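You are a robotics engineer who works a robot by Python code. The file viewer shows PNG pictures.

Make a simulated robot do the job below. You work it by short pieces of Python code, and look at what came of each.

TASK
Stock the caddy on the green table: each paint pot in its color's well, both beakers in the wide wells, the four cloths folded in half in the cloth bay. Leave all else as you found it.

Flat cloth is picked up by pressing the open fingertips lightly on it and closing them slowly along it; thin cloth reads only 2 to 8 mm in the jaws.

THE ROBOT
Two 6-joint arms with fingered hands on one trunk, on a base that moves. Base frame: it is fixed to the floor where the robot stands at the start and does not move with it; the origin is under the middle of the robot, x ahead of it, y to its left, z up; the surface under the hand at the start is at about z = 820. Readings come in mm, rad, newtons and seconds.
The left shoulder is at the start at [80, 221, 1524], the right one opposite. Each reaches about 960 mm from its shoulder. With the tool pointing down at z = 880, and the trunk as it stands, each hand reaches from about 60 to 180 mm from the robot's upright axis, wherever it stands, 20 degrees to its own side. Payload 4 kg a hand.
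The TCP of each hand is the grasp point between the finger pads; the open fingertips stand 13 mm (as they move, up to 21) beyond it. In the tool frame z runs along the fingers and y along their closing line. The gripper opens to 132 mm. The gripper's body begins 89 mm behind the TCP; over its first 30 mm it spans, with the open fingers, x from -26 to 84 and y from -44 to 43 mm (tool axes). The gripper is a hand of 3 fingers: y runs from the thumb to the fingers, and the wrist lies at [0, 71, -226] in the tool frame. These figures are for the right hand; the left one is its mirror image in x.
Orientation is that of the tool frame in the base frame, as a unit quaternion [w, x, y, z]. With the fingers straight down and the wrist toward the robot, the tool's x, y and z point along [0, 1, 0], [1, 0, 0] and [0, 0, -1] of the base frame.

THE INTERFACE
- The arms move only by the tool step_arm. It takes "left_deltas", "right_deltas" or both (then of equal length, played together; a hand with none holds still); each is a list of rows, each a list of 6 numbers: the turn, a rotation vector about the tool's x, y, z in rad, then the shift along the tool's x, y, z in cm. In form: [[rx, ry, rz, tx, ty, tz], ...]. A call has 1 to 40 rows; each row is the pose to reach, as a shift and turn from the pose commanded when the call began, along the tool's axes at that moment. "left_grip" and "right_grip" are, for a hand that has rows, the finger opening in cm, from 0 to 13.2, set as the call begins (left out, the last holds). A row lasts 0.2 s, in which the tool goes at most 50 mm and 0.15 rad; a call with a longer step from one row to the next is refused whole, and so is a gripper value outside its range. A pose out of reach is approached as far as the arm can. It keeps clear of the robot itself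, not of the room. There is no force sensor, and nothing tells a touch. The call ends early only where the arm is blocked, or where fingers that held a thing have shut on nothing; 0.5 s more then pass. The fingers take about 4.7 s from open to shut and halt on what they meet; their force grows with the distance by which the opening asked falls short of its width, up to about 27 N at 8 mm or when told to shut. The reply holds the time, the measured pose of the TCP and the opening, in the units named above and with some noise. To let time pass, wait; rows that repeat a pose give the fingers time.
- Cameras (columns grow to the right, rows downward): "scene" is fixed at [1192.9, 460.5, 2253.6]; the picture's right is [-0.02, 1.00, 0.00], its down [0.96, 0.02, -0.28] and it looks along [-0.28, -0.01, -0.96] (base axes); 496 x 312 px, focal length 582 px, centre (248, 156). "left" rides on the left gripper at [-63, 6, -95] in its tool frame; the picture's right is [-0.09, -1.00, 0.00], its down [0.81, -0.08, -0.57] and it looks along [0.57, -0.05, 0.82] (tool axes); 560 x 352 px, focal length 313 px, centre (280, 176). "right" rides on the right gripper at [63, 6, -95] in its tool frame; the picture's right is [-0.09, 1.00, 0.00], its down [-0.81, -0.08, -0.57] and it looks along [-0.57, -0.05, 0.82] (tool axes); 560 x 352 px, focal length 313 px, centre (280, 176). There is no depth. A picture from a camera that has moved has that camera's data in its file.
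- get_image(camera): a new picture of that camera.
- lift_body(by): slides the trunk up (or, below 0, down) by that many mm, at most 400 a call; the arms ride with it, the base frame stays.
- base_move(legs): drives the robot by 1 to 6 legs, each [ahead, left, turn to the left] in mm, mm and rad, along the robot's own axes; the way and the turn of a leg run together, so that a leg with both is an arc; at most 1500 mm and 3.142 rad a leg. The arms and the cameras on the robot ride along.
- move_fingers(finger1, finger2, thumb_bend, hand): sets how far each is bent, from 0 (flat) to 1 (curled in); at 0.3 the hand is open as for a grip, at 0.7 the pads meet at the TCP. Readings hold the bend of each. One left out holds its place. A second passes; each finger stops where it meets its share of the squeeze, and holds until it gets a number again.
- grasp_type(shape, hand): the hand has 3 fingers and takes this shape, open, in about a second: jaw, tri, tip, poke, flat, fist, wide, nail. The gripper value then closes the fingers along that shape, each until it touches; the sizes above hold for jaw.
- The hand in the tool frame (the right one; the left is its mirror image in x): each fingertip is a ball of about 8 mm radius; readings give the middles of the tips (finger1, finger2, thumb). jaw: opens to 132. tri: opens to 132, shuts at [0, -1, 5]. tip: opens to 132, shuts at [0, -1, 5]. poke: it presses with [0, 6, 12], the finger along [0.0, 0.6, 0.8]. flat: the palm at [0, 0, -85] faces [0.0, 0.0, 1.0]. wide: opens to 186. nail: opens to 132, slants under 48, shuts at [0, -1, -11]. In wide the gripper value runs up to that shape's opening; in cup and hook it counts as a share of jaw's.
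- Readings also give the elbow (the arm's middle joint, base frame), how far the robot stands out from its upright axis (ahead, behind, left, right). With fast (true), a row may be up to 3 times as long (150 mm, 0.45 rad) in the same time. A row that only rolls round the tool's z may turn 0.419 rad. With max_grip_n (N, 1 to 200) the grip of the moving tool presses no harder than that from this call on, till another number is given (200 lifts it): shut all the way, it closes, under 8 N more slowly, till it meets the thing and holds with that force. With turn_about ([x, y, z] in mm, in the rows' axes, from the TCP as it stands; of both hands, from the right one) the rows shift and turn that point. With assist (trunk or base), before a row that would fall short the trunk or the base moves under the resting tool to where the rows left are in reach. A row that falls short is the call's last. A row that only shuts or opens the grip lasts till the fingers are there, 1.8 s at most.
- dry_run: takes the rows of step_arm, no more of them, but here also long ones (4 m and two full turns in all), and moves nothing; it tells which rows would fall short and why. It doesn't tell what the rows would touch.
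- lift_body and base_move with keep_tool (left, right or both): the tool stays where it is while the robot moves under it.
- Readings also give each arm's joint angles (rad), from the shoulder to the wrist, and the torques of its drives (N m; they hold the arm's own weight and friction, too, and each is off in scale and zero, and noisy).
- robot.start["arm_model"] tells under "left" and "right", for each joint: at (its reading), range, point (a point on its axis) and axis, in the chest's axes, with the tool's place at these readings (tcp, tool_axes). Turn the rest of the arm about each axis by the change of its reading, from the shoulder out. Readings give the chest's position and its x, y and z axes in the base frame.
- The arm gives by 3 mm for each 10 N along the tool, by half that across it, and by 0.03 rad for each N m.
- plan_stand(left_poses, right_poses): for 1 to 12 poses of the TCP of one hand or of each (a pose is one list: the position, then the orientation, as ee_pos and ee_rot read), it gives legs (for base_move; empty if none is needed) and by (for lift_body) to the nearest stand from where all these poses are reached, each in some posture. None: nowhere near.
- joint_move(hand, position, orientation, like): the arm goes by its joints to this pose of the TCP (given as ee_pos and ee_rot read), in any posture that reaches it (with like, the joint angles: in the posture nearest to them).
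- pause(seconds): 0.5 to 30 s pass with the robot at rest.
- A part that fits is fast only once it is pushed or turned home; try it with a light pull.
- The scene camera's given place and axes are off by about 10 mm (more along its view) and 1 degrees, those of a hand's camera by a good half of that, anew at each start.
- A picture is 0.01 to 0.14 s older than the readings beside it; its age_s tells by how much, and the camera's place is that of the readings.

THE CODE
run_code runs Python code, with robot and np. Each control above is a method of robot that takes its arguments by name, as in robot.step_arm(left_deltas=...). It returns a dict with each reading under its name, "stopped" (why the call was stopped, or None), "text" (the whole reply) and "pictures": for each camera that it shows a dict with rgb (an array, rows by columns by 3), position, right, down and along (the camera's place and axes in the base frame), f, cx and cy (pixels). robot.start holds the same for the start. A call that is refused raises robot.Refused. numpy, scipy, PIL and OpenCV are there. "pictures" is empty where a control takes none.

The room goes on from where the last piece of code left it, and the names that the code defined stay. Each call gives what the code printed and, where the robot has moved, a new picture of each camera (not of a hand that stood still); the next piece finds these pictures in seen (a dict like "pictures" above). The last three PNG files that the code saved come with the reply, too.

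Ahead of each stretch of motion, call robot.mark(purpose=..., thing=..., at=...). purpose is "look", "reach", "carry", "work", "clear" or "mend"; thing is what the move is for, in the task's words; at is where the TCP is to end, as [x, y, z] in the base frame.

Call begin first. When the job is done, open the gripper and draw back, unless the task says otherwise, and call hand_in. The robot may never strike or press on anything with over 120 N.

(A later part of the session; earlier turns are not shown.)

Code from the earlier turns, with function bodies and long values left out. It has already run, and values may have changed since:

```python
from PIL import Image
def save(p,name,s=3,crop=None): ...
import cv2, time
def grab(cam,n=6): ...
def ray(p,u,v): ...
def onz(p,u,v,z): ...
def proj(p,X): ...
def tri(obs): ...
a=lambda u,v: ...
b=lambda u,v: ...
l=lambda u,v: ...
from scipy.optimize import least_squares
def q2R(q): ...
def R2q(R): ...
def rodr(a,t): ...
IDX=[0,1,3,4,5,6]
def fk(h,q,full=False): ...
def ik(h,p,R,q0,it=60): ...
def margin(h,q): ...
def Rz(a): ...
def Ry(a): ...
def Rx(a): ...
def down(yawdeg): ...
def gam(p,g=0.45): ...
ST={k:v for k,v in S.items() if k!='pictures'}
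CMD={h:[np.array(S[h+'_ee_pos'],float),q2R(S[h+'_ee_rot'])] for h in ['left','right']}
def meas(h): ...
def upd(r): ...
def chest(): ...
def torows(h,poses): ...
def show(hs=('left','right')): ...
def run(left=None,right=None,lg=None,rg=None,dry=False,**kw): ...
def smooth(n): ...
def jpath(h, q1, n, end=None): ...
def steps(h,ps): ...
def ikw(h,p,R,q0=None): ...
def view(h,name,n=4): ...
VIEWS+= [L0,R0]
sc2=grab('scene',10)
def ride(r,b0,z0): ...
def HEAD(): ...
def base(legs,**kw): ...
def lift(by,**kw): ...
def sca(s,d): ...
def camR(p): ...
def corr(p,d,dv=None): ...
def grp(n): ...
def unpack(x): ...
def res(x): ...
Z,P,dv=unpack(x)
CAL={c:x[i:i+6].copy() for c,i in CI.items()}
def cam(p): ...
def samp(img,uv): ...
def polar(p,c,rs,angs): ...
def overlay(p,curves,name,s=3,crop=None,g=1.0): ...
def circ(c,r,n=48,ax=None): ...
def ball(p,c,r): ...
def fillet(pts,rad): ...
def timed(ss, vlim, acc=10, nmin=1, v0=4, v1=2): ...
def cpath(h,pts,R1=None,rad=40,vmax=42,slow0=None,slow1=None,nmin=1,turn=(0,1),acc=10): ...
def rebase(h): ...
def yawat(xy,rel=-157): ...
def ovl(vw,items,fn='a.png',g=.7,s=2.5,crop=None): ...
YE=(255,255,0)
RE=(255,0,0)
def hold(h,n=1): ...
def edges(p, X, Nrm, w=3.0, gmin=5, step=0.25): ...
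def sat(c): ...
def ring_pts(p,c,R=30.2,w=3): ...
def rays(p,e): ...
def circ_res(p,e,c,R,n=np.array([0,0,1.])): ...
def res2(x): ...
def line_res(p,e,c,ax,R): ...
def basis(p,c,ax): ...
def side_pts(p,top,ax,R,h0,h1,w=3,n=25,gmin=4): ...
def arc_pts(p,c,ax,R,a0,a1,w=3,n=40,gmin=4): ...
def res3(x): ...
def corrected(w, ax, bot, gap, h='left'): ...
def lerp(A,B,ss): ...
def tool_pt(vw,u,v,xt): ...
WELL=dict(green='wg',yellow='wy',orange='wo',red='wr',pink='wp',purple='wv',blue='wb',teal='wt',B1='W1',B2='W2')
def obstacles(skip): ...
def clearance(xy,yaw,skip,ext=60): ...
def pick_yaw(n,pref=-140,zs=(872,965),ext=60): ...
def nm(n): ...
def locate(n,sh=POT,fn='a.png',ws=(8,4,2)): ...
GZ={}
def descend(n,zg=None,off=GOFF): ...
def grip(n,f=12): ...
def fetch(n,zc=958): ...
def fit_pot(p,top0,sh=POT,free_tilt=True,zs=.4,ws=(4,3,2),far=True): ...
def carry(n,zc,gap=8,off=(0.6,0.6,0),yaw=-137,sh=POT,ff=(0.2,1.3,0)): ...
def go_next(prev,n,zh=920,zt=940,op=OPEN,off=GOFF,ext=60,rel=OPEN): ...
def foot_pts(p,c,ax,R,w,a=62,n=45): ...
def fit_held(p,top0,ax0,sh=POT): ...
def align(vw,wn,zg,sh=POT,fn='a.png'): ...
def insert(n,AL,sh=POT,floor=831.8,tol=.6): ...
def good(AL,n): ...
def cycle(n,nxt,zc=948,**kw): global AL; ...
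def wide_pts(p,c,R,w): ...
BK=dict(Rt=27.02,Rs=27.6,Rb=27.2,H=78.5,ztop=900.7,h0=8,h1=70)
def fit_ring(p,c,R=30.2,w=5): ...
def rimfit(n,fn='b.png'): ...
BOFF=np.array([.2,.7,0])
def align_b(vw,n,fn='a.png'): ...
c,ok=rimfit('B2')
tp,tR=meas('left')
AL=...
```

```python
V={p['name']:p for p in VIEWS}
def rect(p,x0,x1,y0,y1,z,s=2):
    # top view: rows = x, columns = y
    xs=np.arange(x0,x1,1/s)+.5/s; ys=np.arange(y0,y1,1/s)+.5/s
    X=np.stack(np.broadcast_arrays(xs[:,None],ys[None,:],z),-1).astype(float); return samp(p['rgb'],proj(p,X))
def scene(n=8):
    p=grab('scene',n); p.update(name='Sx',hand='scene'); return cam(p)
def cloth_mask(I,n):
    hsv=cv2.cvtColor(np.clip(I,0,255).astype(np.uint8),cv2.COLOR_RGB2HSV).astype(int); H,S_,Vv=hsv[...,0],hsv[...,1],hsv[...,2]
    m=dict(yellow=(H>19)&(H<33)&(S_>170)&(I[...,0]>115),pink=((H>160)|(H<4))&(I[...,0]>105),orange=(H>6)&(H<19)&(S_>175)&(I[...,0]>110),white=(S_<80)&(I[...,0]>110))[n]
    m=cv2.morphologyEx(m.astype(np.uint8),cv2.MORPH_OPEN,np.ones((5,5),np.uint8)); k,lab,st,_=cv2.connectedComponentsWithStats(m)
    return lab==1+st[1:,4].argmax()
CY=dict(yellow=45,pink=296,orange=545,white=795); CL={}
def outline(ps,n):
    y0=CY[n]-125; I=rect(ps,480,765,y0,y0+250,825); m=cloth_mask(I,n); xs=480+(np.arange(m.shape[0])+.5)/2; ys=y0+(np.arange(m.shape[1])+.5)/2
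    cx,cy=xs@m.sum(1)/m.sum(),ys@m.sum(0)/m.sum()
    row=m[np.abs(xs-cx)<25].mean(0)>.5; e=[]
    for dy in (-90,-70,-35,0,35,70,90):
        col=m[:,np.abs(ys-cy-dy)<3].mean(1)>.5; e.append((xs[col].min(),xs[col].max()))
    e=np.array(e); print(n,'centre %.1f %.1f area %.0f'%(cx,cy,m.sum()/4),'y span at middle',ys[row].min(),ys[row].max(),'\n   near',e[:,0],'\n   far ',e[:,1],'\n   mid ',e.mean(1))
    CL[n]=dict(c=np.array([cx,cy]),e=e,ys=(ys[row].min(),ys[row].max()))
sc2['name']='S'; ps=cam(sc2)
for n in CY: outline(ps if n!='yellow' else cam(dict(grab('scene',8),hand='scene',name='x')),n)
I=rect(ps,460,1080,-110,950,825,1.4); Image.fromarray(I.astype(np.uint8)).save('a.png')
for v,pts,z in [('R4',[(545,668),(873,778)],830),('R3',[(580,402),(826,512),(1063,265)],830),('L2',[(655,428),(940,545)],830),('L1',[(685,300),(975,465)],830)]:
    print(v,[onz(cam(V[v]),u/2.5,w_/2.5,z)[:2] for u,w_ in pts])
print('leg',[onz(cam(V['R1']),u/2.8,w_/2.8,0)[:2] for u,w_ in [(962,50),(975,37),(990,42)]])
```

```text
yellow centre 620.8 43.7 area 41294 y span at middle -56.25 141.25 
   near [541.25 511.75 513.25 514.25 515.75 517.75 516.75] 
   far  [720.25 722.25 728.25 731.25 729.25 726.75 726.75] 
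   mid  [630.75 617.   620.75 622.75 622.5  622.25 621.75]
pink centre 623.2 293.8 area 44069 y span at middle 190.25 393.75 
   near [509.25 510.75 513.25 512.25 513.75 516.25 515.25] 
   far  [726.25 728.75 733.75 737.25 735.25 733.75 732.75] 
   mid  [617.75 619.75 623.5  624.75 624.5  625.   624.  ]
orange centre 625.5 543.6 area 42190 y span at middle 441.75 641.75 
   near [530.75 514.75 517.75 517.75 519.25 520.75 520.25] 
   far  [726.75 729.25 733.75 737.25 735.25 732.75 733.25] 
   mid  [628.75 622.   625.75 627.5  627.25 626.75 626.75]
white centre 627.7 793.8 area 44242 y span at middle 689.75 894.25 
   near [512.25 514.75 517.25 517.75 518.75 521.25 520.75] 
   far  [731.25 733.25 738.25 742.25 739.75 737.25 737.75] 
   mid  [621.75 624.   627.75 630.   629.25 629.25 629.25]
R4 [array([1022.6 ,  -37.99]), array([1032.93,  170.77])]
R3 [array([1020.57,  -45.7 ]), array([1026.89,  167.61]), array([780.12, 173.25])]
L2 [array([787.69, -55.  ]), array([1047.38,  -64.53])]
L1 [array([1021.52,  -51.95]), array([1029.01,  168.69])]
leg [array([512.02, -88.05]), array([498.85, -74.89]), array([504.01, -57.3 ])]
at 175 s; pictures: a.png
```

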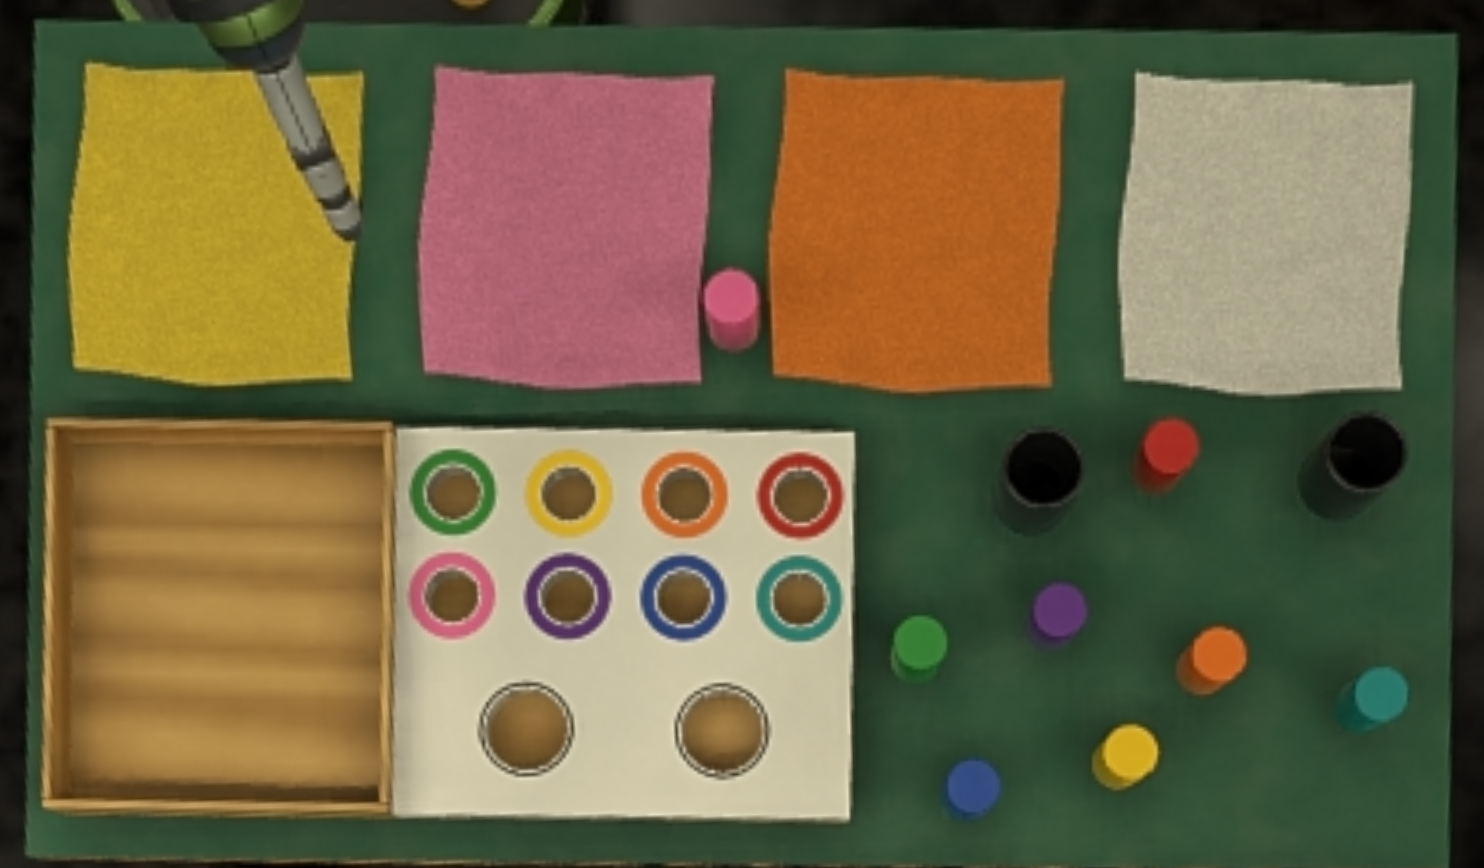

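```python
def cl(h,tilt=0,dyaw=0):
    # thumb ahead, fingers toward the robot; tilt>0 points the fingers forward
    return Ry(-np.radians(tilt))@down(180+dyaw)
SEED=dict(left=[-.3,.3,0,1.9,-.2,-1.5,-2.8],right=[-.3,.3,0,1.9,-.2,-1.5,-2.8])
for zc in [1309,1350]:
  for bx in [160]:
    print('chest',zc,'bx',bx)
    for x,z,t in [(618,836,0),(618,920,0),(640,990,0),(640,990,10),(800,990,15),(1005,990,25),(1005,930,25),(960,880,28),(925,850,30),(850,850,30),(800,930,0),(890,850,0),(890,850,-10)]:
        o=[]
        for h,sg in (('left',1),('right',-1)):
            q,e=ik(h,np.array([x-bx-5,sg*72-1,z-zc]),cl(h,t),SEED[h],150); pts=fk(h,q,True)[2]
            o.append(f"{q[IDX]} e={e:.3f} m={margin(h,q):.2f} el={(pts[2]+[bx+5,0,zc]).round()}")
        print((x,z,t),' | '.join(o))
```

```text
chest 1309 bx 160
(618, 836, 0) [-0.45 -0.04  2.1  -0.29 -1.42 -2.74] e=0.000 m=0.26 el=[260. 211. 933.] | [-0.45 -0.04  2.11 -0.29 -1.42 -2.74] e=0.000 m=0.26 el=[ 260. -212.  933.]
(618, 920, 0) [-0.45  0.07  2.25 -0.28 -1.68 -2.82] e=0.000 m=0.19 el=[300. 191. 939.] | [-0.45  0.07  2.25 -0.29 -1.68 -2.82] e=0.000 m=0.19 el=[ 300. -193.  938.]
(640, 990, 0) [-0.42  0.26  2.27 -0.28 -1.87 -2.89] e=0.000 m=0.11 el=[362. 165. 957.] | [-0.42  0.26  2.27 -0.28 -1.87 -2.89] e=0.000 m=0.11 el=[ 362. -167.  957.]
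(640, 990, 10) [-0.47  0.15  2.36 -0.36 -1.69 -2.87] e=0.000 m=0.13 el=[325. 177. 945.] | [-0.47  0.15  2.36 -0.36 -1.69 -2.87] e=0.000 m=0.13 el=[ 325. -178.  945.]
(800, 990, 15) [-0.33  0.41  1.92 -0.27 -1.41 -2.9 ] e=0.000 m=0.10 el=[415. 160. 981.] | [-0.33  0.41  1.92 -0.27 -1.41 -2.9 ] e=0.000 m=0.10 el=[ 415. -162.  981.]
(1005, 990, 25) [-0.24  0.78  1.17 -0.29 -0.85 -2.84] e=0.000 m=0.16 el=[ 524.  150. 1072.] | [-0.24  0.78  1.17 -0.29 -0.85 -2.84] e=0.000 m=0.16 el=[ 524. -152. 1072.]
(1005, 930, 25) [-0.24  0.74  1.06 -0.33 -0.72 -2.78] e=0.000 m=0.22 el=[ 514.  153. 1060.] | [-0.24  0.74  1.06 -0.34 -0.72 -2.78] e=0.000 m=0.22 el=[ 514. -155. 1060.]
(960, 880, 28) [-0.26  0.55  1.23 -0.41 -0.65 -2.71] e=0.000 m=0.29 el=[ 461.  160. 1011.] | [-0.26  0.55  1.23 -0.41 -0.65 -2.71] e=0.000 m=0.29 el=[ 461. -162. 1010.]
(925, 850, 30) [-0.28  0.42  1.33 -0.48 -0.6  -2.64] e=0.000 m=0.37 el=[422. 167. 984.] | [-0.28  0.42  1.33 -0.48 -0.61 -2.64] e=0.000 m=0.36 el=[ 421. -169.  983.]
(850, 850, 30) [-0.33  0.22  1.62 -0.49 -0.71 -2.64] e=0.000 m=0.36 el=[355. 181. 953.] | [-0.33  0.22  1.62 -0.49 -0.71 -2.64] e=0.000 m=0.36 el=[ 355. -183.  953.]
(800, 930, 0) [-0.3   0.48  1.69 -0.19 -1.49 -2.9 ] e=0.000 m=0.11 el=[438. 160. 995.] | [-0.3   0.48  1.69 -0.19 -1.49 -2.9 ] e=0.000 m=0.10 el=[ 438. -162.  995.]
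(890, 850, 0) [-0.25  0.65  1.15 -0.18 -1.13 -2.87] e=0.000 m=0.13 el=[ 488.  156. 1034.] | [-0.25  0.65  1.15 -0.18 -1.13 -2.87] e=0.000 m=0.13 el=[ 488. -158. 1034.]
(890, 850, -10) [-0.24  0.79  0.92 -0.12 -1.21 -2.89] e=0.000 m=0.11 el=[ 525.  151. 1073.] | [-0.24  0.79  0.92 -0.13 -1.21 -2.89] e=0.000 m=0.11 el=[ 525. -153. 1073.]
chest 1350 bx 160
(618, 836, 0) [-0.45 -0.08  2.02 -0.29 -1.3  -2.7 ] e=0.000 m=0.30 el=[248. 216. 974.] | [-0.45 -0.08  2.02 -0.29 -1.31 -2.71] e=0.000 m=0.30 el=[ 248. -218.  973.]
(618, 920, 0) [-0.45  0.01  2.19 -0.28 -1.55 -2.78] e=0.000 m=0.22 el=[278. 202. 976.] | [-0.45  0.01  2.19 -0.28 -1.55 -2.78] e=0.000 m=0.22 el=[ 278. -204.  976.]
(640, 990, 0) [-0.42  0.17  2.23 -0.27 -1.74 -2.85] e=0.000 m=0.15 el=[334. 178. 988.] | [-0.42  0.17  2.23 -0.27 -1.75 -2.86] e=0.000 m=0.15 el=[ 334. -180.  988.]
(640, 990, 10) [-0.47  0.07  2.31 -0.35 -1.56 -2.82] e=0.000 m=0.18 el=[296. 192. 979.] | [-0.47  0.07  2.31 -0.36 -1.56 -2.82] e=0.000 m=0.18 el=[ 296. -193.  979.]
(800, 990, 15) [-0.33  0.35  1.88 -0.28 -1.3  -2.87] e=0.000 m=0.13 el=[ 395.  167. 1011.] | [-0.33  0.35  1.88 -0.28 -1.3  -2.87] e=0.000 m=0.13 el=[ 395. -169. 1011.]
(1005, 990, 25) [-0.24  0.75  1.1  -0.32 -0.76 -2.8 ] e=0.000 m=0.20 el=[ 517.  152. 1104.] | [-0.24  0.75  1.1  -0.32 -0.76 -2.8 ] e=0.000 m=0.20 el=[ 517. -154. 1104.]
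(1005, 930, 25) [-0.24  0.73  0.96 -0.38 -0.61 -2.72] e=0.000 m=0.29 el=[ 511.  153. 1098.] | [-0.24  0.73  0.96 -0.39 -0.61 -2.72] e=0.000 m=0.28 el=[ 511. -155. 1098.]
(960, 880, 28) [-0.26  0.54  1.12 -0.48 -0.55 -2.62] e=0.000 m=0.38 el=[ 459.  161. 1050.] | [-0.26  0.54  1.12 -0.48 -0.55 -2.62] e=0.000 m=0.38 el=[ 459. -163. 1050.]
(925, 850, 30) [-0.28  0.42  1.22 -0.58 -0.5  -2.52] e=0.000 m=0.48 el=[ 421.  167. 1024.] | [-0.28  0.42  1.22 -0.58 -0.5  -2.52] e=0.000 m=0.48 el=[ 421. -169. 1024.]
(850, 850, 30) [-0.33  0.21  1.52 -0.56 -0.61 -2.54] e=0.000 m=0.46 el=[351. 182. 992.] | [-0.33  0.21  1.52 -0.56 -0.61 -2.55] e=0.000 m=0.46 el=[ 351. -184.  992.]
(800, 930, 0) [-0.3   0.43  1.63 -0.19 -1.39 -2.88] e=0.000 m=0.12 el=[ 424.  164. 1027.] | [-0.3   0.43  1.63 -0.19 -1.39 -2.88] e=0.000 m=0.12 el=[ 424. -166. 1026.]
(890, 850, 0) [-0.25  0.64  1.05 -0.19 -1.02 -2.85] e=0.000 m=0.16 el=[ 486.  157. 1072.] | [-0.25  0.64  1.05 -0.19 -1.02 -2.85] e=0.000 m=0.16 el=[ 486. -159. 1072.]
(890, 850, -10) [-0.24  0.79  0.79 -0.13 -1.08 -2.87] e=0.000 m=0.13 el=[ 526.  151. 1116.] | [-0.24  0.79  0.79 -0.13 -1.08 -2.87] e=0.000 m=0.13 el=[ 526. -153. 1115.]
at 175 s; pictures: none, as the robot has not moved
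```

```python
BX=160
def resample(ps,h,n):
    ps=[tuple(CMD[h])]+list(ps); out=[]
    for t in np.arange(1,n+1)/n*(len(ps)-1):
        i=min(int(t),len(ps)-2); out+=lerp(ps[i],ps[i+1],[t-i])
    return out
def pinch_pts(n,half=72):
    c=CL[n]; yc=np.mean(c['ys']); return dict(left=np.array([c['e'][5].mean(),yc+half]),right=np.array([c['e'][1].mean(),yc-half])),yc
PP,yc=pinch_pts('pink'); print(PP,yc)
bnow=np.array(ST['robot x, y, heading']); sh_=np.array([bnow[0]-BX,bnow[1]-yc])
p0=CMD['left'][0].copy(); p0[2]=meas('left')[0][2]
tl=np.r_[PP['left']+sh_,925]; tr=np.r_[PP['right']+sh_,925]
pl=cpath('left',[[p0[0],p0[1],962],[tl[0]+50,tl[1],955],tl],cl('left'),rad=[(30,40),(40,40)],slow0=(15,14),turn=(45,-5))
qR,e=ikw('right',tr,cl('right')); print(qR,e)
pr=jpath('right',qR,22,end=(tr,cl('right'))); pl=resample(pl,'left',len(pr)) if len(pl)<len(pr) else pl
print(len(pl),len(pr),steps('left',pl),steps('right',pr))
for a_,b_ in zip(pl[::3],pr[::3]): print(a_[0],b_[0])
r=run(pl,pr,dry=True)
```

```text
{'left': array([625., 364.]), 'right': array([619.75, 220.  ])} 292.0
[-0.45  0.09  0.    2.25 -0.29 -1.69 -2.82] 1.2216522661897133e-06
22 22 (np.float64(25.079492238971124), np.float64(0.06720140288838754)) (np.float64(23.25045805178161), np.float64(0.05668883749921075))
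[986.77 408.3  898.92] [759.34 -85.86 956.96]
[986.53 408.32 927.94] [767.81 -41.75 952.47]
[965.94 409.5  957.33] [772.3   17.86 946.76]
[905.85 412.93 959.69] [767.66  85.73 940.66]
[830.88 417.21 957.54] [752.34 152.37 935.  ]
[757.58 421.16 953.01] [729.56 209.32 930.38]
[709.06 422.3  935.26] [705.59 251.64 927.05]
[691.9 422.3 925. ] [686.65 278.3  925.  ]
every row is in reach
left fingertips at the last pose, as now bent (base frame): [[660.0, 434.0, 920.0], [659.0, 410.0, 920.0], [723.0, 422.0, 921.0]]
right fingertips at the last pose, as now bent (base frame): [[614.0, 267.0, 921.0], [614.0, 291.0, 921.0], [763.0, 278.0, 922.0]]
at 175 s; pictures: scene
```

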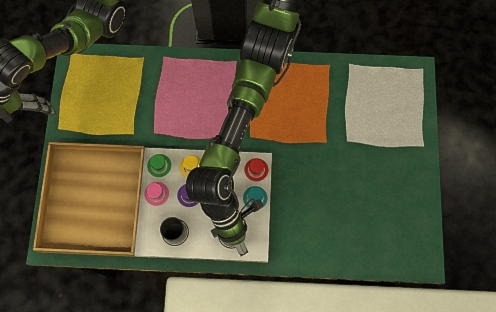

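```python
robot.mark(purpose='clear',thing='beaker',at=[float(p0[0]),float(p0[1]),960.])
run([(p0,CMD['left'][1])]*2,lg=74); print(ST['left_opening'])
pl=cpath('left',[[p0[0],p0[1],962],[tl[0]+50,tl[1],955],tl],cl('left'),rad=[(30,40),(40,40)],slow0=(15,14),turn=(45,-5))
pr=jpath('right',qR,18,end=(tr,cl('right'))); pl=resample(pl,'left',len(pr)) if len(pl)<len(pr) else pl
robot.mark(purpose='reach',thing='pink cloth',at=[625.,364.,836.])
run(pl,pr,rg=45); show()
def goto(x,y,via=None):
    b_=np.array(ST['robot x, y, heading'],float); h=HEAD(); d=Rz(-h)@[x-b_[0],y-b_[1],0]
    return base([[float(d[0]),float(d[1]),0.]])
goto(BX,yc); show()
Lc=view('left','Lc0',4); Rc=view('right','Rc0',4)
```

```text
71.1
left pos [691.  422.7 925.4] err [-0.9  0.4  0.4] roterr(mrad) [3. 6. 0.] open 73.3 q [-0.45  0.1   2.25 -0.28 -1.7  -2.83]
right pos [687.7 278.3 925.9] err [1.05 0.   0.9 ] roterr(mrad) [ 4. -1. -8.] open 44.7 q [-0.45  0.09  2.27 -0.29 -1.7  -2.81]
t 181.0 base [226.8, 350.3, 0.006] chest [230.5, 350.0, 1308.6]
left pos [625.8 364.  925.5] err [1.56 2.18 0.5 ] roterr(mrad) [ 0.  3. -1.] open 73.3 q [-0.45  0.1   2.25 -0.28 -1.69 -2.83]
right pos [622.1 219.9 926. ] err [3.39 2.07 1.  ] roterr(mrad) [ 4. -1. -9.] open 44.7 q [-0.45  0.09  2.27 -0.29 -1.7  -2.81]
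t 183.0 base [159.0, 290.7, 0.006] chest [165.0, 292.4, 1308.6]
at 183 s; pictures: scene, right, left
```

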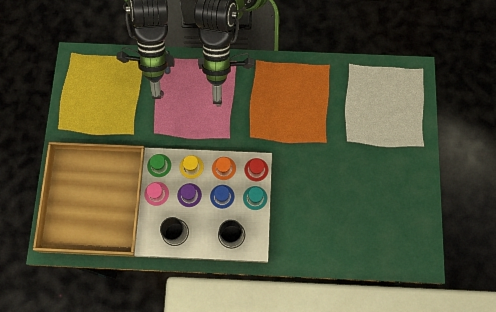

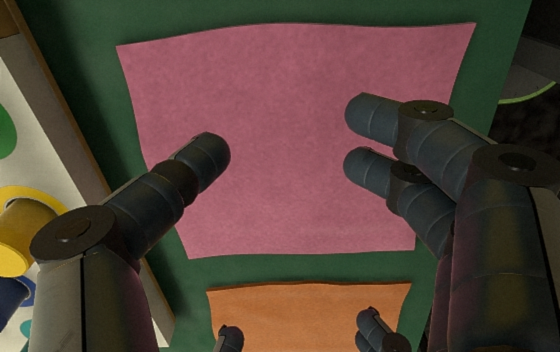

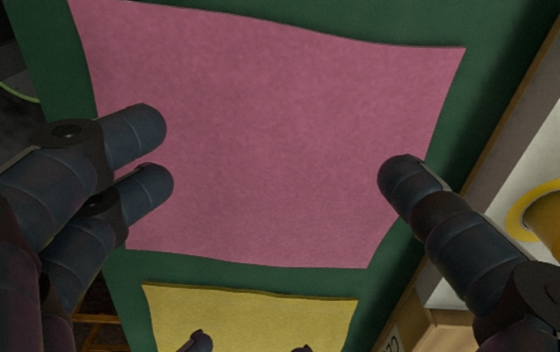

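```python
pL=corr(Lc,CAL['left']); pR=corr(Rc,CAL['right'])
save(gam(Lc,.7),'b.png',2.8); save(gam(Rc,.7),'c.png',2.8)
IL=rect(pL,490,760,170,420,825); IR=rect(pR,490,760,170,420,825); IS=rect(ps,490,760,170,420,825)
im=np.hstack([IL,IR,IS]).astype(np.uint8).copy()
for k in range(3):
    for xx in range(500,760,20): cv2.line(im,(k*500,(xx-490)*2),(k*500+499,(xx-490)*2),(255,255,255) if xx%100==0 else (90,90,90),1)
    for yy in range(180,420,20): cv2.line(im,(k*500+(yy-170)*2,0),(k*500+(yy-170)*2,539),(255,255,255) if yy%100==0 else (90,90,90),1)
Image.fromarray(im).save('a.png')
```

```text
at 183 s; pictures: b.png, c.png, a.png
```

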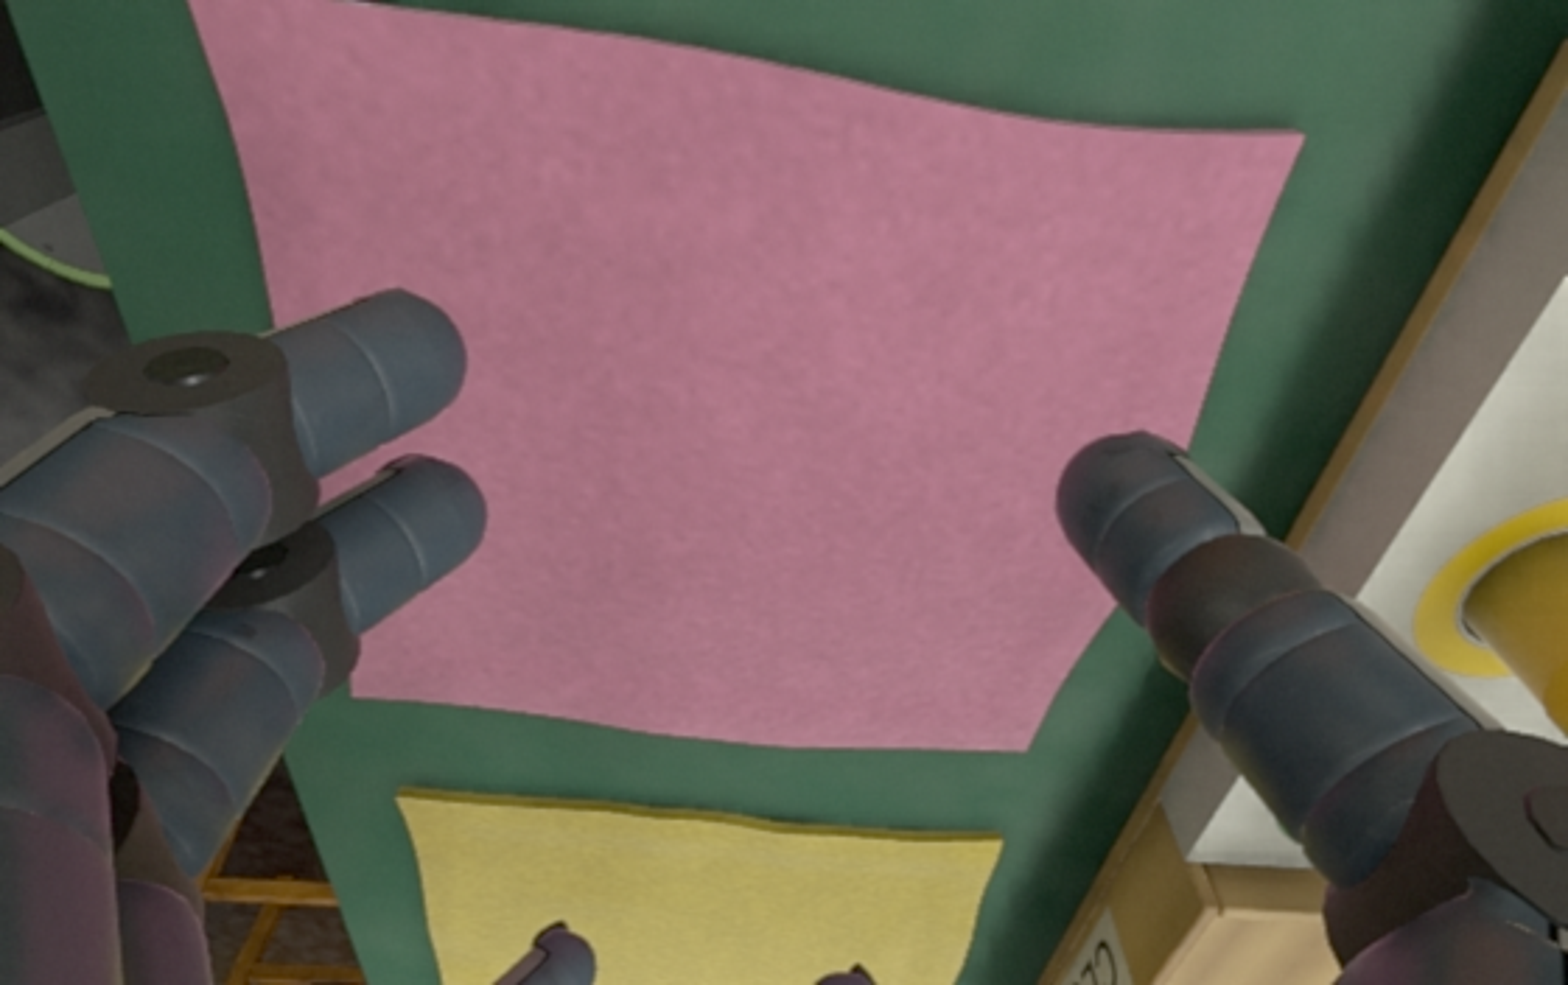

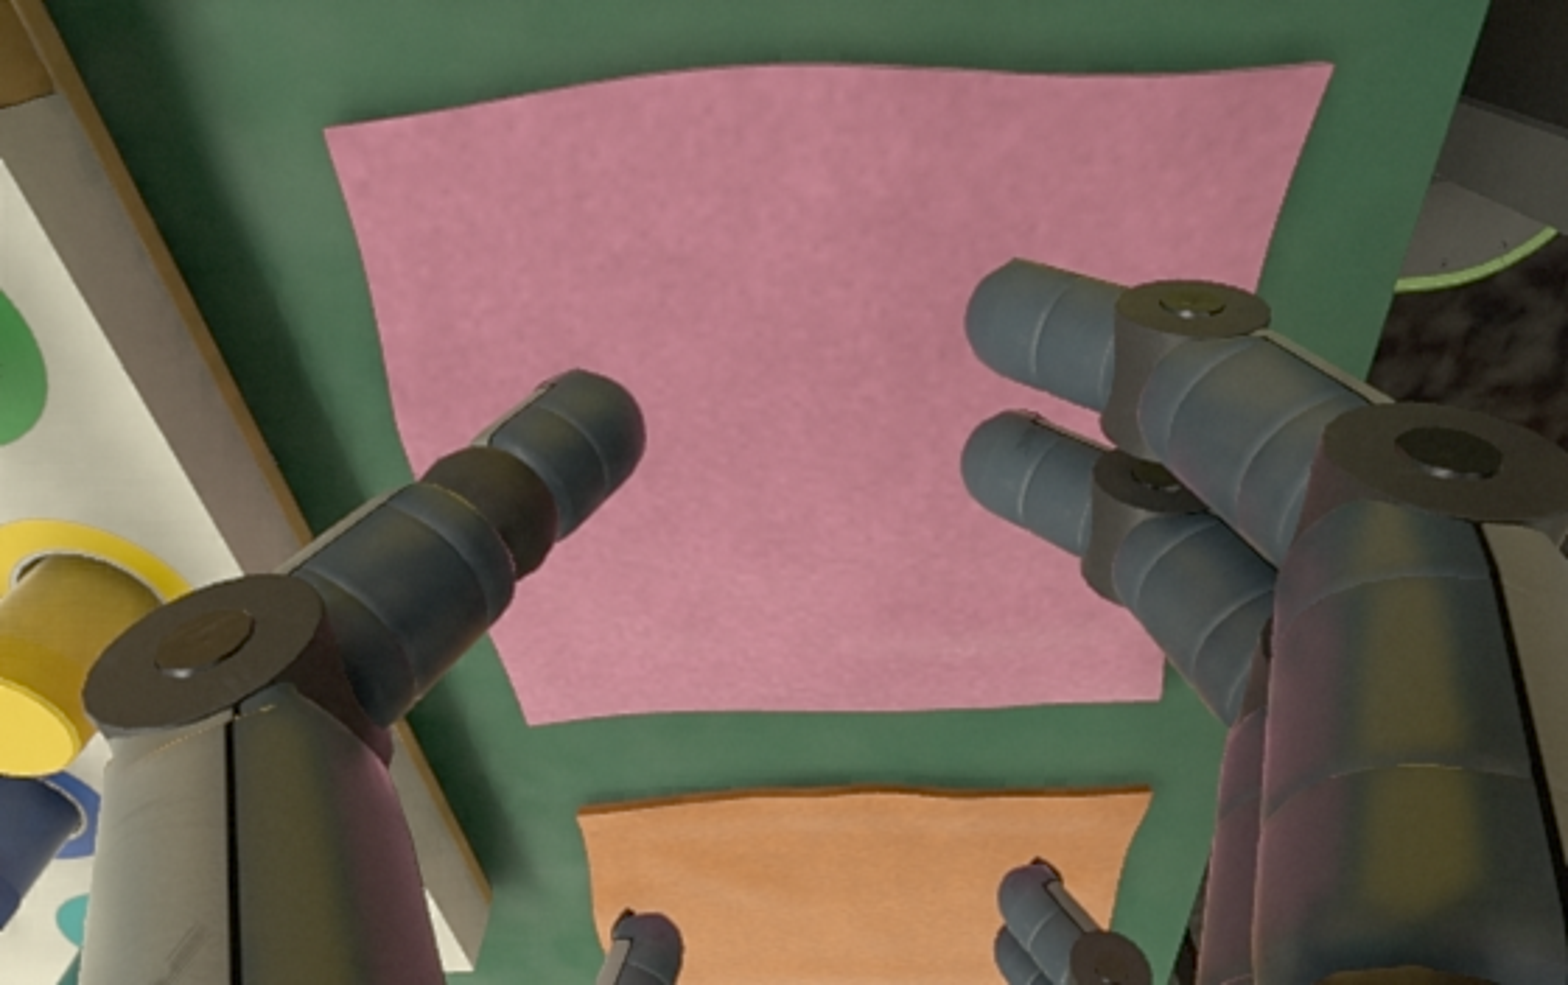

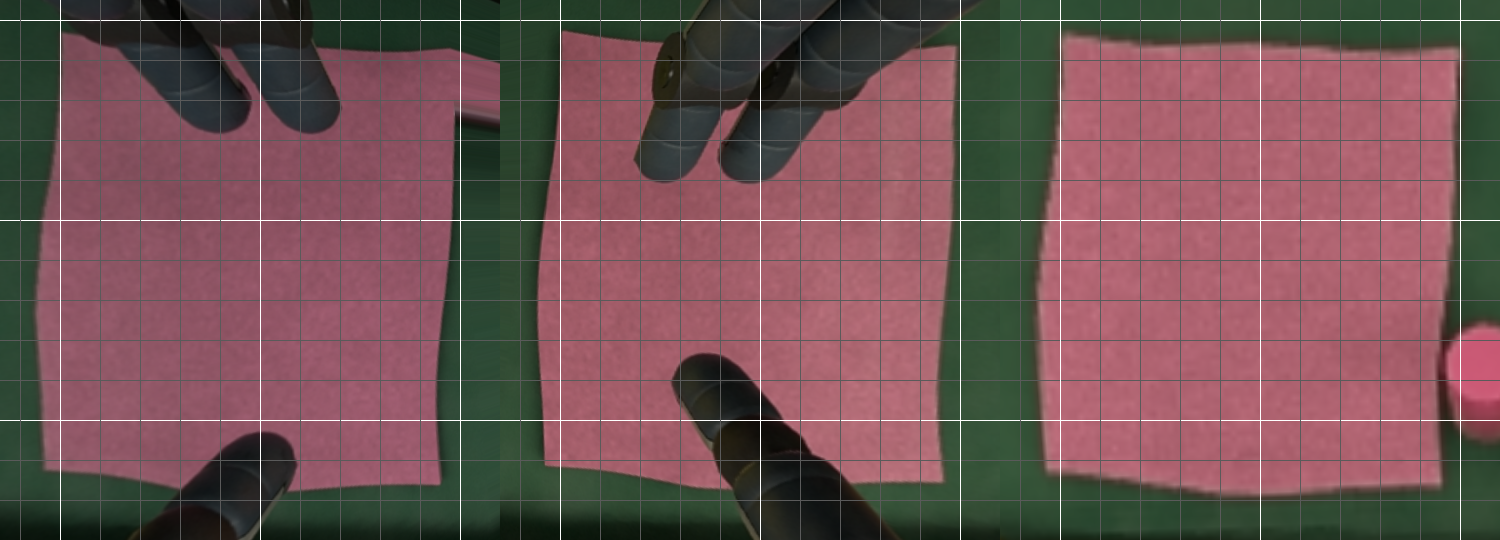

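```python
def both(ptsL,ptsR,RL=None,RR_=None,**kw):
    a_=cpath('left',ptsL,RL,**kw); b_=cpath('right',ptsR,RR_,**kw); n=max(len(a_),len(b_))
    if len(a_)<n: a_=resample(a_,'left',n)
    if len(b_)<n: b_=resample(b_,'right',n)
    return a_,b_
def tq(): print('tq L',ST['left_joint torques'][1],ST['left_joint torques'][3],ST['left_joint torques'][5],'R',ST['right_joint torques'][1],ST['right_joint torques'][3],ST['right_joint torques'][5])
tq()
rebase('left'); rebase('right'); ZP=835.
L_,R_=PP['left']-[.8,0],PP['right']-[.8,0]
a_,b_=both([np.r_[L_,870],np.r_[L_,ZP]],[np.r_[R_,870],np.r_[R_,ZP]],cl('left'),cl('right'),rad=15,slow1=(12,5),turn=(0,.6))
robot.mark(purpose='reach',thing='pink cloth',at=[float(L_[0]),float(L_[1]),ZP])
run(a_,b_,lg=45); show(); tq(); print(ST['left_fingertips'],ST['right_fingertips'])
```

```text
tq L 10.51 7.62 0.63 R 6.66 8.35 0.74
left pos [623.9 363.5 836.9] err [-0.3 -0.5  1.9] roterr(mrad) [-0. -0. -3.] open 45.1 q [-0.45 -0.03  2.1  -0.29 -1.43 -2.75]
right pos [618.7 220.  837.1] err [-0.25  0.    2.1 ] roterr(mrad) [  3.  -3. -11.] open 44.7 q [-0.45 -0.05  2.12 -0.29 -1.43 -2.73]
t 185.0 base [159.0, 290.7, 0.006] chest [164.1, 292.4, 1308.8]
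tq L 7.3 7.23 0.47 R 4.11 7.11 0.66
[[-11.2, 30.3, 5.5], [12.4, 29.5, 5.7], [-0.2, -32.3, 4.3]] [[12.4, 30.9, 4.5], [-11.7, 30.6, 3.9], [0.1, -30.6, 3.6]]
at 185 s; pictures: scene, right, left
```

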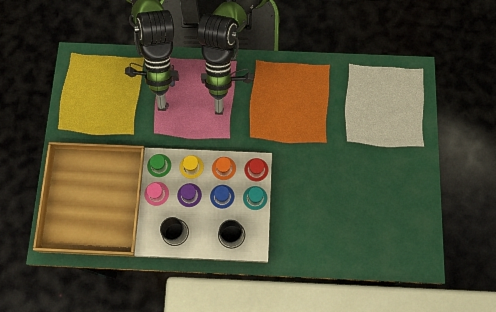

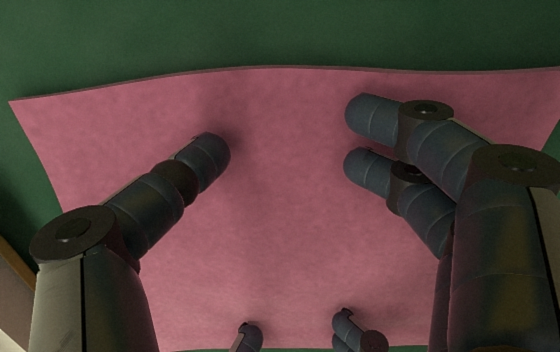

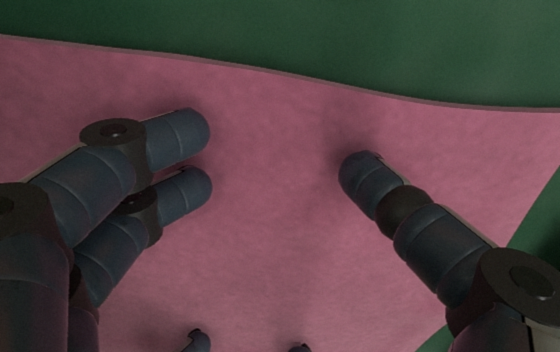

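```python
def shift(h,d): return (CMD[h][0]+np.array(d,float),CMD[h][1])
robot.mark(purpose='reach',thing='pink cloth',at=[float(v) for v in CMD['left'][0]])
run([shift('left',[0,0,-1])]*9,[shift('right',[0,0,-1])]*9,lg=0,rg=0,max_grip_n=20); show(); tq(); print(ST['left_fingertips'],ST['right_fingertips'])
def looks(fn='a.png',g=.7,crop=(20,30,290,280)):
    a_=grab('left',3); b_=grab('right',3); s_=grab('scene',5)
    f=lambda p:(255*(np.clip(p['rgb'],0,255)/255)**g).astype(np.uint8)
    top=np.vstack([cv2.resize(f(a_),None,fx=1.4,fy=1.4,interpolation=cv2.INTER_CUBIC),cv2.resize(f(b_),None,fx=1.4,fy=1.4,interpolation=cv2.INTER_CUBIC)])
    s=f(s_)[crop[1]:crop[3],crop[0]:crop[2]]; k=top.shape[0]/s.shape[0]; s=cv2.resize(s,(int(s.shape[1]*k),top.shape[0]),interpolation=cv2.INTER_CUBIC)
    Image.fromarray(np.hstack([top,s])).save(fn)
    a_['hand']='left'; b_['hand']='right'; s_['hand']='scene'
    return corr(a_,CAL['left']),corr(b_,CAL['right']),corr(s_,CAL['scene'])
_=looks()
```

```text
left pos [623.7 363.9 833.9] err [-0.5 -0.1 -0.1] roterr(mrad) [-0.  3. -3.] open 20.9 q [-0.45 -0.04  2.1  -0.28 -1.42 -2.75]
right pos [618.8 220.4 835.1] err [-0.15  0.4   1.1 ] roterr(mrad) [  4.  -1. -11.] open 13.6 q [-0.45 -0.05  2.12 -0.29 -1.43 -2.73]
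t 187.4 base [159.1, 290.7, 0.006] chest [164.2, 292.5, 1308.6]
tq L 8.25 8.47 0.7 R 4.91 8.04 1.12
[[-12.1, 11.0, 0.2], [11.9, 9.6, 1.3], [-0.4, -9.4, -1.2]] [[12.0, 16.5, 2.7], [-12.3, 13.4, 3.4], [0.7, 2.0, -2.7]]
at 187 s; pictures: scene, right, left, a.png
```

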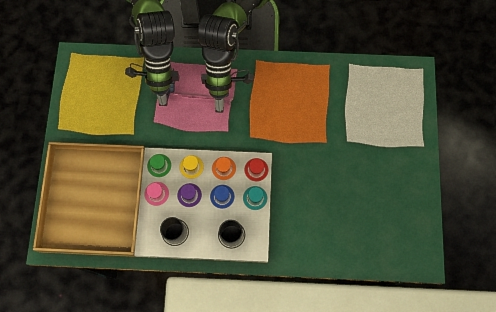

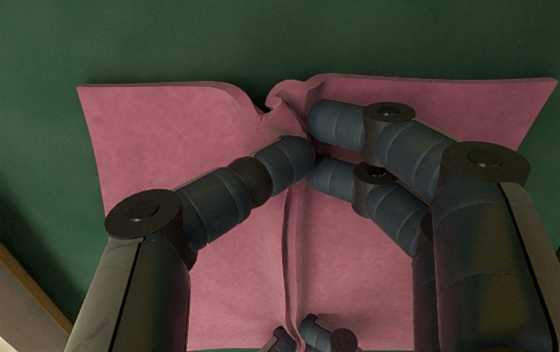

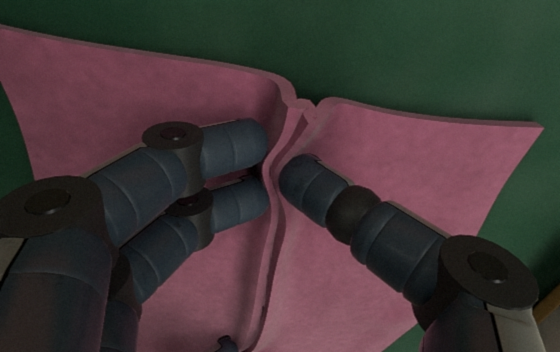

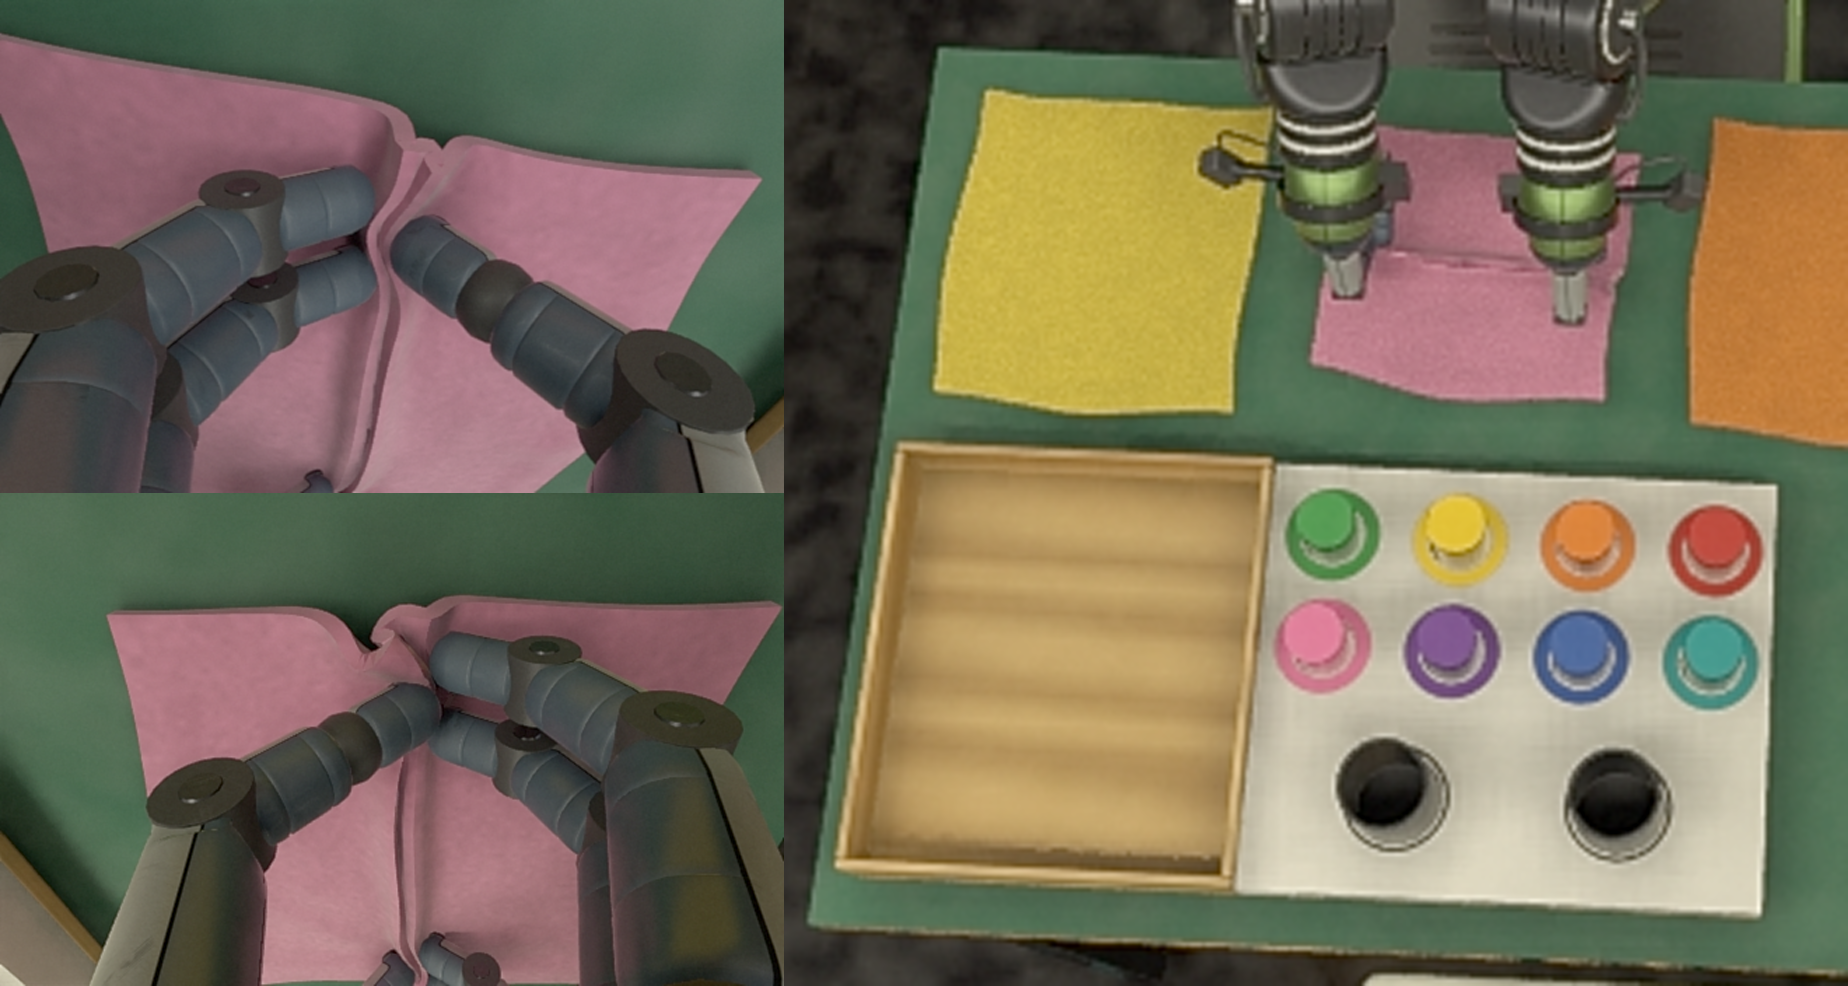

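```python
save(gam(_[1],.6),'b.png',5,(200,60,420,240))
L0p=CMD['left'][0].copy(); R0p=CMD['right'][0].copy(); xm=625
a_,b_=both([[L0p[0],L0p[1],880],[xm+1,L0p[1],965]],[[R0p[0],R0p[1],880],[xm-1,R0p[1],965]],rad=15,slow0=(24,8),vmax=20)
robot.mark(purpose='work',thing='pink cloth',at=[float(xm),float(L0p[1]),965.])
run(a_,b_); show(); print(ST['left_fingertips'],ST['right_fingertips'])
pl_,pr_,ps_=looks()
```

```text
left pos [626.  364.2 964.6] err [ 0.   0.2 -0.4] roterr(mrad) [-0.  3. -3.] open 11.0 q [-0.45  0.18  2.29 -0.29 -1.81 -2.86]
right pos [623.7 220.1 964.7] err [-0.3  0.1 -0.3] roterr(mrad) [  3.  -3. -11.] open 6.2 q [-0.45  0.17  2.31 -0.3  -1.82 -2.85]
t 190.1 base [159.0, 290.7, 0.006] chest [165.1, 292.5, 1308.5]
[[-11.3, 9.2, 3.5], [11.8, 6.9, 3.5], [-0.6, -9.0, 0.6]] [[11.5, 15.2, 3.6], [-11.8, 12.3, 3.6], [0.0, 2.8, -0.2]]
at 191 s; pictures: scene, right, left, b.png, a.png
```

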